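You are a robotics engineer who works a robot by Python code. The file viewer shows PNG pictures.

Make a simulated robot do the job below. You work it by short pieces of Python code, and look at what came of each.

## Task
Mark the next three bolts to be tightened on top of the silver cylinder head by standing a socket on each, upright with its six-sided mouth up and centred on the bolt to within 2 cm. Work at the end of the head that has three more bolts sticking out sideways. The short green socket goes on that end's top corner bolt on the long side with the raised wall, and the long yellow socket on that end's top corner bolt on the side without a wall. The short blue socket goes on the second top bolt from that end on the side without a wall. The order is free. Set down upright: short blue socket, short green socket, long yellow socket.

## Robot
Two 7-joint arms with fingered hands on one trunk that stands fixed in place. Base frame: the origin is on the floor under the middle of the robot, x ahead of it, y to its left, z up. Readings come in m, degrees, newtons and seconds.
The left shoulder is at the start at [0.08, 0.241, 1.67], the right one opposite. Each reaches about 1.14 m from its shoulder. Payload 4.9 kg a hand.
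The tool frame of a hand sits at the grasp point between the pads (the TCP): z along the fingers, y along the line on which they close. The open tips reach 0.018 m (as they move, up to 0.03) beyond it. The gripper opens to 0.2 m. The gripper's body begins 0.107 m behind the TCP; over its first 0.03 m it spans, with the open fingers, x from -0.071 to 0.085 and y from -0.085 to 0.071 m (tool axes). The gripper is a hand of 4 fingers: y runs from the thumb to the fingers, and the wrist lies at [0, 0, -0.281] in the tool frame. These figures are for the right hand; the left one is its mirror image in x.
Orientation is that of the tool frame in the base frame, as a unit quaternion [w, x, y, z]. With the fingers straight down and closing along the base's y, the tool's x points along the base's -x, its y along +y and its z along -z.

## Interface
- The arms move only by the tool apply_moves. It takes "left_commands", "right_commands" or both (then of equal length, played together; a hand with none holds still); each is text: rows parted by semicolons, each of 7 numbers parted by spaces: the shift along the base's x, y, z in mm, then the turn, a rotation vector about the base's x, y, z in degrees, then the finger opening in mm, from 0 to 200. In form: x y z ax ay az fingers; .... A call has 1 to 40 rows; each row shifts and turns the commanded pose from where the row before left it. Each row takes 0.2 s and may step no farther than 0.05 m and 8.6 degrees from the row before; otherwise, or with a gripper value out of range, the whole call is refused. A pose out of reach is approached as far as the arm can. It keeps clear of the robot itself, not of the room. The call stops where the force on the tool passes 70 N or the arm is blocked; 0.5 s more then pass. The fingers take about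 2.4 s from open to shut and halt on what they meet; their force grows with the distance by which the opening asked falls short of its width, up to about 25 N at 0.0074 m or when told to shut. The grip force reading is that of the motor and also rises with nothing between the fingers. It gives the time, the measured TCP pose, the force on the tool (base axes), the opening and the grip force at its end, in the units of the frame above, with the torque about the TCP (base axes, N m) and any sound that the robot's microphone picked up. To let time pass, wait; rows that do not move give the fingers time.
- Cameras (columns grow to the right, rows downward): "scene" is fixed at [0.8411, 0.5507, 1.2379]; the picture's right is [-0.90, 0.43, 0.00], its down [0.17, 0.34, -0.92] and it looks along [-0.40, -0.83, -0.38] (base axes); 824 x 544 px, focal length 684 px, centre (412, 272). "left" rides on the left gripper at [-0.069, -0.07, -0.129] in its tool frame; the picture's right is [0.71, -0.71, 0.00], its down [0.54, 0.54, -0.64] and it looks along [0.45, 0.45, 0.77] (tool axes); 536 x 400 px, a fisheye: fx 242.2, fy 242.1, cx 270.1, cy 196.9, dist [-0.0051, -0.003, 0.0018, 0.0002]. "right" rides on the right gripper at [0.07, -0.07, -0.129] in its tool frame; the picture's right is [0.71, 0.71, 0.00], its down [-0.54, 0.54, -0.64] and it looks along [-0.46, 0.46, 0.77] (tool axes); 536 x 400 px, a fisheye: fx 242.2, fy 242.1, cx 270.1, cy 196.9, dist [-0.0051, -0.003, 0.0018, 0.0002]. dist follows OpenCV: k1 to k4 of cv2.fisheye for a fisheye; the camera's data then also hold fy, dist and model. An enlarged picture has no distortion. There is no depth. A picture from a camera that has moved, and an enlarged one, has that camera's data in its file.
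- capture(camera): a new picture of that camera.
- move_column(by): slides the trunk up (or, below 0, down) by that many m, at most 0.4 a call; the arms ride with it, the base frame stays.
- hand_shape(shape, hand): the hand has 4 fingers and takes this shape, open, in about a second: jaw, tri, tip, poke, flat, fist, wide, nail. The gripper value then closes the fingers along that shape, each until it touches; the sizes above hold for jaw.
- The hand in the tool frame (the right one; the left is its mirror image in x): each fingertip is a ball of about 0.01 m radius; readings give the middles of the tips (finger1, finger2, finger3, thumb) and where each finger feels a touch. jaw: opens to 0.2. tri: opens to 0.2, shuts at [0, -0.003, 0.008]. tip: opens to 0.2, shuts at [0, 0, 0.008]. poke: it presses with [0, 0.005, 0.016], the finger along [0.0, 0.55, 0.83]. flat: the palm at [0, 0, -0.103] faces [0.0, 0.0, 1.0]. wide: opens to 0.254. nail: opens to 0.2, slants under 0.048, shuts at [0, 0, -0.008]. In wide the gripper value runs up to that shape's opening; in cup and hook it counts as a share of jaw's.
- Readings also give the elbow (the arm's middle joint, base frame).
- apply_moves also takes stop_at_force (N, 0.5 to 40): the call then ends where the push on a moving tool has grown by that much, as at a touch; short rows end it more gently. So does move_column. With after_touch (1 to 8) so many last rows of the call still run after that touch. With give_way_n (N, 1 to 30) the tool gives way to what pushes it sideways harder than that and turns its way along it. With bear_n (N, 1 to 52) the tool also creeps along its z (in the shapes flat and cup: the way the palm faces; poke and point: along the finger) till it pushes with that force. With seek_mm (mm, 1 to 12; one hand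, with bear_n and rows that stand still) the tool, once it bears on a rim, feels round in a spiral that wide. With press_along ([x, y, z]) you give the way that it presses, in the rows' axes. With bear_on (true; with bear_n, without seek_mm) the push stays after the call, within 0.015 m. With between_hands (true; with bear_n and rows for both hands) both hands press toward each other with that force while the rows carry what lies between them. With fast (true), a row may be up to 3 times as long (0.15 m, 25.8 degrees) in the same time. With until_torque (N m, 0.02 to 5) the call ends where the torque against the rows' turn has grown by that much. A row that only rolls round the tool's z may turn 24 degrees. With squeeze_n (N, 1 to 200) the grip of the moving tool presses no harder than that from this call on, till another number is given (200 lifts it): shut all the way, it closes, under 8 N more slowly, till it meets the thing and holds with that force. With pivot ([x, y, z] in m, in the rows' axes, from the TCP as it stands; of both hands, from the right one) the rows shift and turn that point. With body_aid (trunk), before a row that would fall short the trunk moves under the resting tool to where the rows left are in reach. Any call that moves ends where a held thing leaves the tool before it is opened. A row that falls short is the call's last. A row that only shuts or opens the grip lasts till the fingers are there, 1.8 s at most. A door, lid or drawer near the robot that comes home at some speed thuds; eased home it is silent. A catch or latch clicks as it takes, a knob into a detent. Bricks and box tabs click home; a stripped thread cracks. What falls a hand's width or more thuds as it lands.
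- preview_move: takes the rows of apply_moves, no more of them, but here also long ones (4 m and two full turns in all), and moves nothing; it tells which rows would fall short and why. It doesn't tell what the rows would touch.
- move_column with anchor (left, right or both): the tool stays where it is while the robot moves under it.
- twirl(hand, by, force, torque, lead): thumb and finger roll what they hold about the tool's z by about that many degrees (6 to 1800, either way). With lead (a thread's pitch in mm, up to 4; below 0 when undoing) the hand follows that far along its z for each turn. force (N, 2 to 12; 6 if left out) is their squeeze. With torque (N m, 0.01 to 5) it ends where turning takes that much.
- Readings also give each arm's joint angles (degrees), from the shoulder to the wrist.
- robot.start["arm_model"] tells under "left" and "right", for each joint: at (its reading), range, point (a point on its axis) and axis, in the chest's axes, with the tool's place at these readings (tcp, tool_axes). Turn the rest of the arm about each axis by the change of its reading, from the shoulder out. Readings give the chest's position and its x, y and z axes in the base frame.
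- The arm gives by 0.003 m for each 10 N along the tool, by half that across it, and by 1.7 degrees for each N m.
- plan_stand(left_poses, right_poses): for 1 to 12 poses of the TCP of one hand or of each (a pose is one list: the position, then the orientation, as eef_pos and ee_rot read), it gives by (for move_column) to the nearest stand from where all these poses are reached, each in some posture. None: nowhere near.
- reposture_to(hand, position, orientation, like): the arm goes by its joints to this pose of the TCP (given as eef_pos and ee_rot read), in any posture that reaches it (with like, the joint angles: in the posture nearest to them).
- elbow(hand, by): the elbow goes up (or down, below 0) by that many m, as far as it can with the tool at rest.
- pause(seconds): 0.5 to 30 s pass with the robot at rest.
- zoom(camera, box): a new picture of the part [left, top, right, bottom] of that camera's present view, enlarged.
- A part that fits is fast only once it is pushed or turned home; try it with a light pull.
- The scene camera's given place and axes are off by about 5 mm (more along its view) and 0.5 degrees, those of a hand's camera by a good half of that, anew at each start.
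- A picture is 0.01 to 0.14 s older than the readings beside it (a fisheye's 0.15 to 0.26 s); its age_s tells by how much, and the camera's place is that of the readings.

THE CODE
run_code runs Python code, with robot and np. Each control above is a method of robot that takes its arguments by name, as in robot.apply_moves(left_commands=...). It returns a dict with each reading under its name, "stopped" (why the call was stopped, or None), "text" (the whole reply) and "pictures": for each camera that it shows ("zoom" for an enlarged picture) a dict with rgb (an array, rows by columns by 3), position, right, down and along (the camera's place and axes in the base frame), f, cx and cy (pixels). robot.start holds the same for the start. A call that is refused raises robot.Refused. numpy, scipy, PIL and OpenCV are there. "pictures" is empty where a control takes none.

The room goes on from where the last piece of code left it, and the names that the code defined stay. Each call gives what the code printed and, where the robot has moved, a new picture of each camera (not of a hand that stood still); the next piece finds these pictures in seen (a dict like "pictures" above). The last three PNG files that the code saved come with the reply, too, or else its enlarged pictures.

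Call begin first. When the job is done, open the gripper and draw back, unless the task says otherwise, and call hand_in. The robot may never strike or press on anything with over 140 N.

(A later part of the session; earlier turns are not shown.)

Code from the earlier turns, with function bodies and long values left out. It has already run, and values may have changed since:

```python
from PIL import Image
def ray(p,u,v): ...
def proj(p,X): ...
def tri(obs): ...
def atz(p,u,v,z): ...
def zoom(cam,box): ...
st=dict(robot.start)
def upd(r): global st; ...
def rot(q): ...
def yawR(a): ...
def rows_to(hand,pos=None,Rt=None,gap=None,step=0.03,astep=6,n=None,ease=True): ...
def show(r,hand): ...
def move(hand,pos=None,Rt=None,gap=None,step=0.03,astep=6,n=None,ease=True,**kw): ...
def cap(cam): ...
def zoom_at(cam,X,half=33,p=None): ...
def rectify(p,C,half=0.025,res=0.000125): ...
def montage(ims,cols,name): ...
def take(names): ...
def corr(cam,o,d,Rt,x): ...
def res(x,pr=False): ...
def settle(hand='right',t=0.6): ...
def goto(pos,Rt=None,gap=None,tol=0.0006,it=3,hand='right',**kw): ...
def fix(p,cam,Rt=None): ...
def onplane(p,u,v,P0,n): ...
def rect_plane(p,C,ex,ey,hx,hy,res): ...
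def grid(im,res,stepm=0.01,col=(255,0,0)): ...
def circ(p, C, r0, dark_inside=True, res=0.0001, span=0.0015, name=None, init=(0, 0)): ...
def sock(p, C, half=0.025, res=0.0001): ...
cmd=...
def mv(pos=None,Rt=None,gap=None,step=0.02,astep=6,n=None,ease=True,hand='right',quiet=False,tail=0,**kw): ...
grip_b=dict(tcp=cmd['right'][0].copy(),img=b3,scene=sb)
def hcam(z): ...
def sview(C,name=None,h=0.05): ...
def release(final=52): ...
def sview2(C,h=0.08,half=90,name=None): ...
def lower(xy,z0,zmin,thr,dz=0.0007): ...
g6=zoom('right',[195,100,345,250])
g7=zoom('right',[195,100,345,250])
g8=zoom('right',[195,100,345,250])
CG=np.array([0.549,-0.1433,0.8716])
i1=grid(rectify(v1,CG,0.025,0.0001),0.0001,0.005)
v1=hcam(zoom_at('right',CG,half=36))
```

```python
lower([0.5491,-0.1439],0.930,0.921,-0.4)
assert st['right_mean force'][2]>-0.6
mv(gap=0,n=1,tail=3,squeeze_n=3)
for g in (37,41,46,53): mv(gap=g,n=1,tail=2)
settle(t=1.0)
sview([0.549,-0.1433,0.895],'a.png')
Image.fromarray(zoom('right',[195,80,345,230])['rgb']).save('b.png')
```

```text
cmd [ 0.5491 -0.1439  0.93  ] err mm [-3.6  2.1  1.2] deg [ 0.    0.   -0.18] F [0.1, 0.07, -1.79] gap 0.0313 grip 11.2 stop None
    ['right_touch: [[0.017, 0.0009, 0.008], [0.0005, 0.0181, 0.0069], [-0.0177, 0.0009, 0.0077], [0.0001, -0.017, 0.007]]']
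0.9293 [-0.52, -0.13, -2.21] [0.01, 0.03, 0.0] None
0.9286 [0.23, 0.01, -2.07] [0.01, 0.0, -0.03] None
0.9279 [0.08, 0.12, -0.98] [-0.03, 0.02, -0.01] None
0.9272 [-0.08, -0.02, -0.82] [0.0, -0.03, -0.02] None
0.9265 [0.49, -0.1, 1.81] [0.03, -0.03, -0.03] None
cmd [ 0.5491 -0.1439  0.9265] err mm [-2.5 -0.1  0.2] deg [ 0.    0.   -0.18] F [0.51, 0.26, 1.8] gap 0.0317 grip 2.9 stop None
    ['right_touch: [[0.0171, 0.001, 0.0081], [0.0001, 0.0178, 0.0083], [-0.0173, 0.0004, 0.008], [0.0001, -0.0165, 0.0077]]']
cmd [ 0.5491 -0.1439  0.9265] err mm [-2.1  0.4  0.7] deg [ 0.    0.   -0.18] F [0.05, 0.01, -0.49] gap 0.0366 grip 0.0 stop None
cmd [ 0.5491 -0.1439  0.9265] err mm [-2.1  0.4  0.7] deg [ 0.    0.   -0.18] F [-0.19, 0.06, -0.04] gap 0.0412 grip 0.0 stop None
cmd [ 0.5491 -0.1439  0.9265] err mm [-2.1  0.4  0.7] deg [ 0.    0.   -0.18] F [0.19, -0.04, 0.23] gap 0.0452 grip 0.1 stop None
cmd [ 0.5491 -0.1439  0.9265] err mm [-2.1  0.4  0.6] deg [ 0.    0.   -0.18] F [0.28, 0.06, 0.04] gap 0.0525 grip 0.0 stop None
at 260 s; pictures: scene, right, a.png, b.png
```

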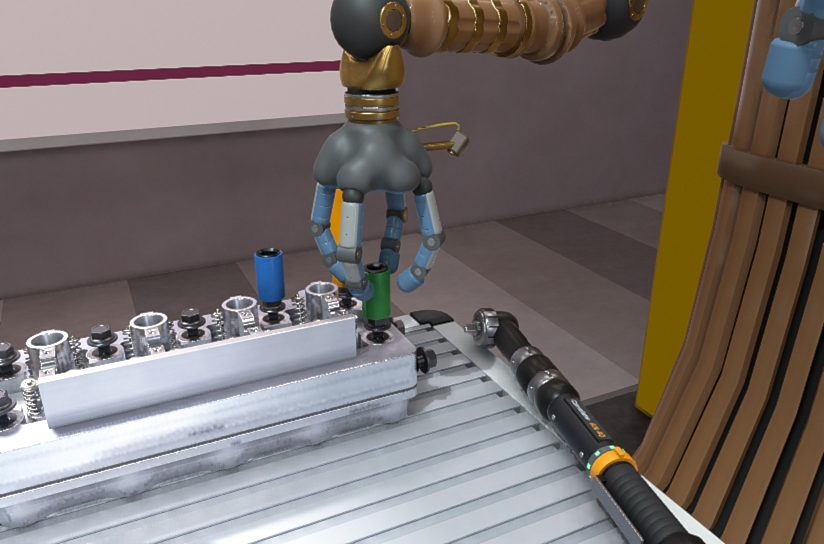

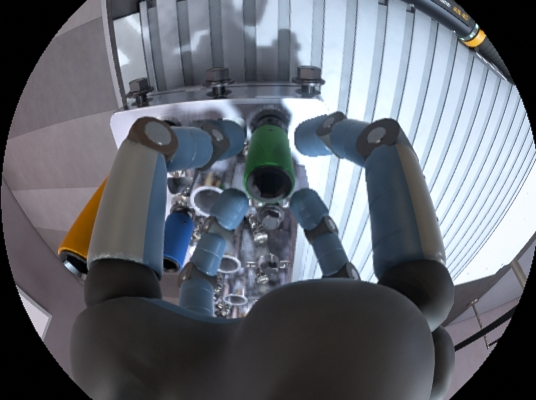

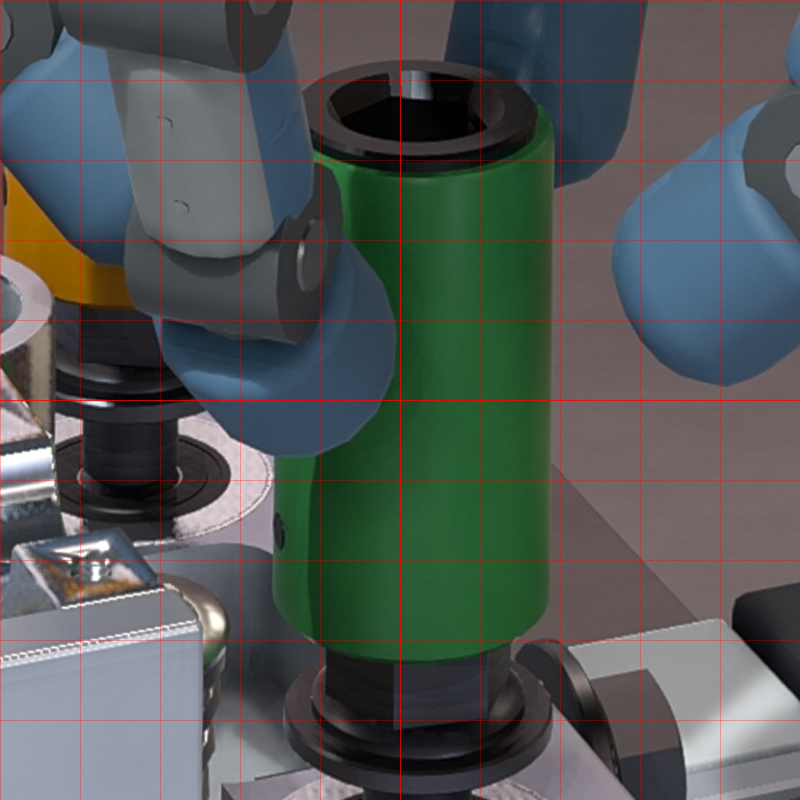

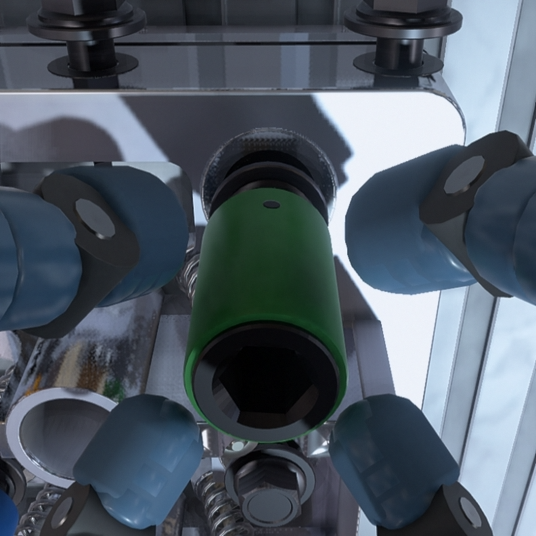

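```python
mv([0.5491,-0.1439,0.97],step=0.006)
mv([0.5491,-0.1439,1.12],step=0.015)
mv([0.66,-0.19,1.14],step=0.02,gap=200,tail=6)
settle(t=8)
tops={'green':[0.549,-0.1433,0.8716+0.0595],'blue':[0.6497,-0.2500,0.8716+0.0595],'yellow':[0.5487,-0.2510,0.8716+0.1335]}
ims=[]
for k,C in tops.items():
    v=hcam(zoom_at('right',C,half=36));X,r_,im=sock(v,np.array(C));ims.append(im)
    print(k,'top centre minus bolt axis, mm',np.round((X-C)[:2]*1000,1),round(r_,4))
montage(ims,3,'m.png')
Image.fromarray(zoom('scene',[200,165,500,385])['rgb']).save('a.png')
```

```text
cmd [ 0.5491 -0.1439  0.97  ] err mm [-1.7  2.6 -0.6] deg [ 0.    0.   -0.18] F [-0.1, 0.1, 0.9] gap 0.0525 grip 0.1 stop None
cmd [ 0.5491 -0.1439  1.12  ] err mm [-2.1  2.3  0.1] deg [ 0.21 -0.09 -0.18] F [0.7, -0.1, 0.2] gap 0.0526 grip 0.0 stop None
cmd [ 0.66 -0.19  1.14] err mm [-2.2  3.  -0.5] deg [ 0.21 -0.09 -0.18] F [-0.05, 0.17, -0.19] gap 0.1984 grip 0.1 stop None
green top centre minus bolt axis, mm [ 1.6 -2.7] 0.0151
blue top centre minus bolt axis, mm [ 2.4 -2. ] 0.0153
yellow top centre minus bolt axis, mm [ 1.6 -1.7] 0.0153
at 277 s; pictures: scene, right, m.png, a.png
```

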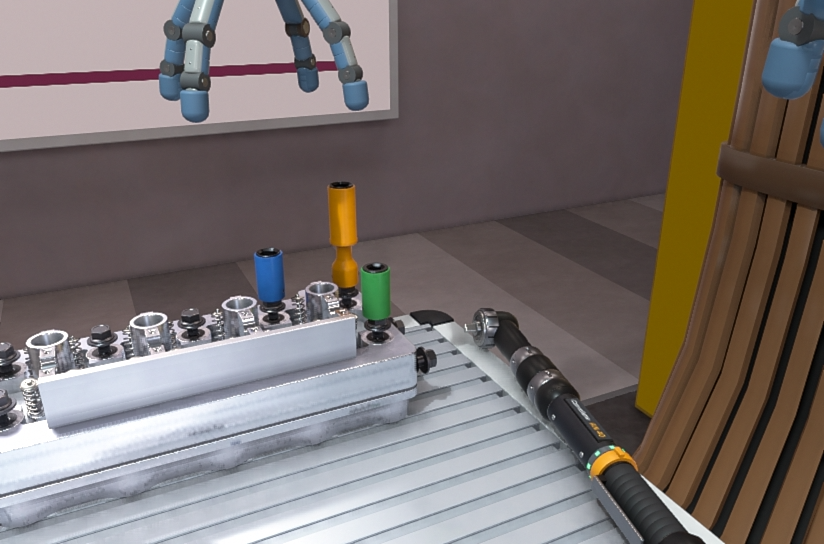

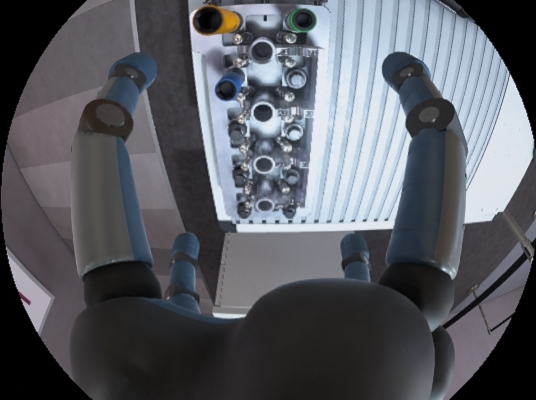

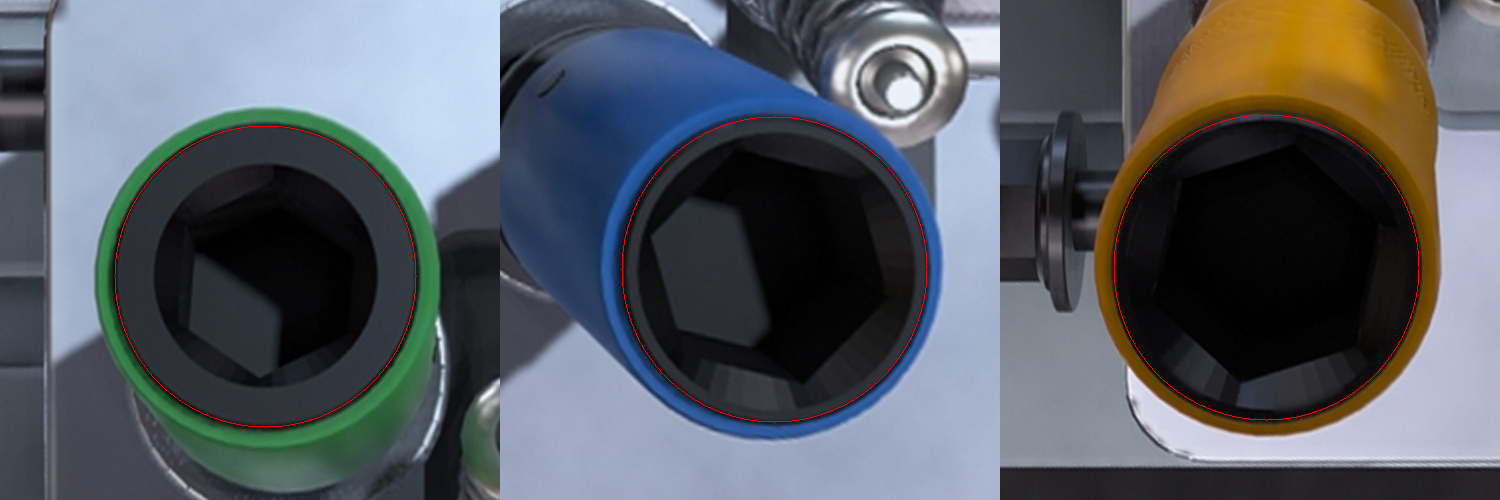

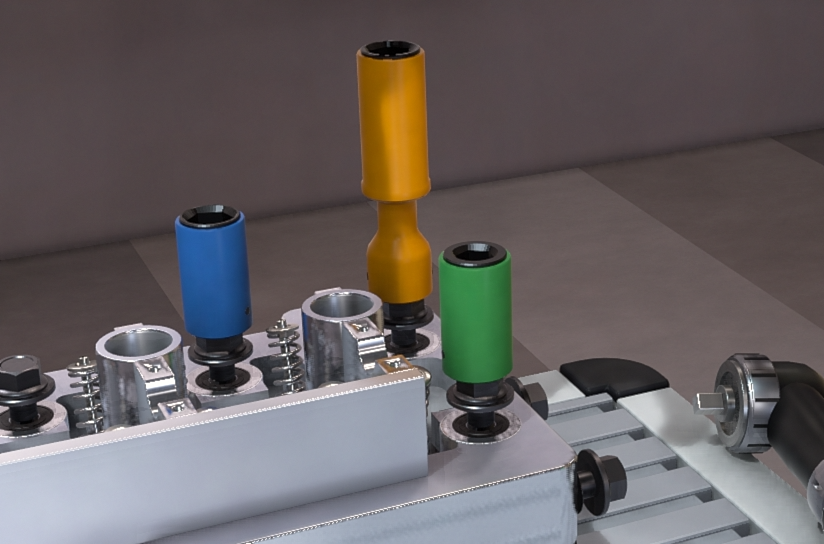

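Request:
hand_in()

```text
Handed in.
```

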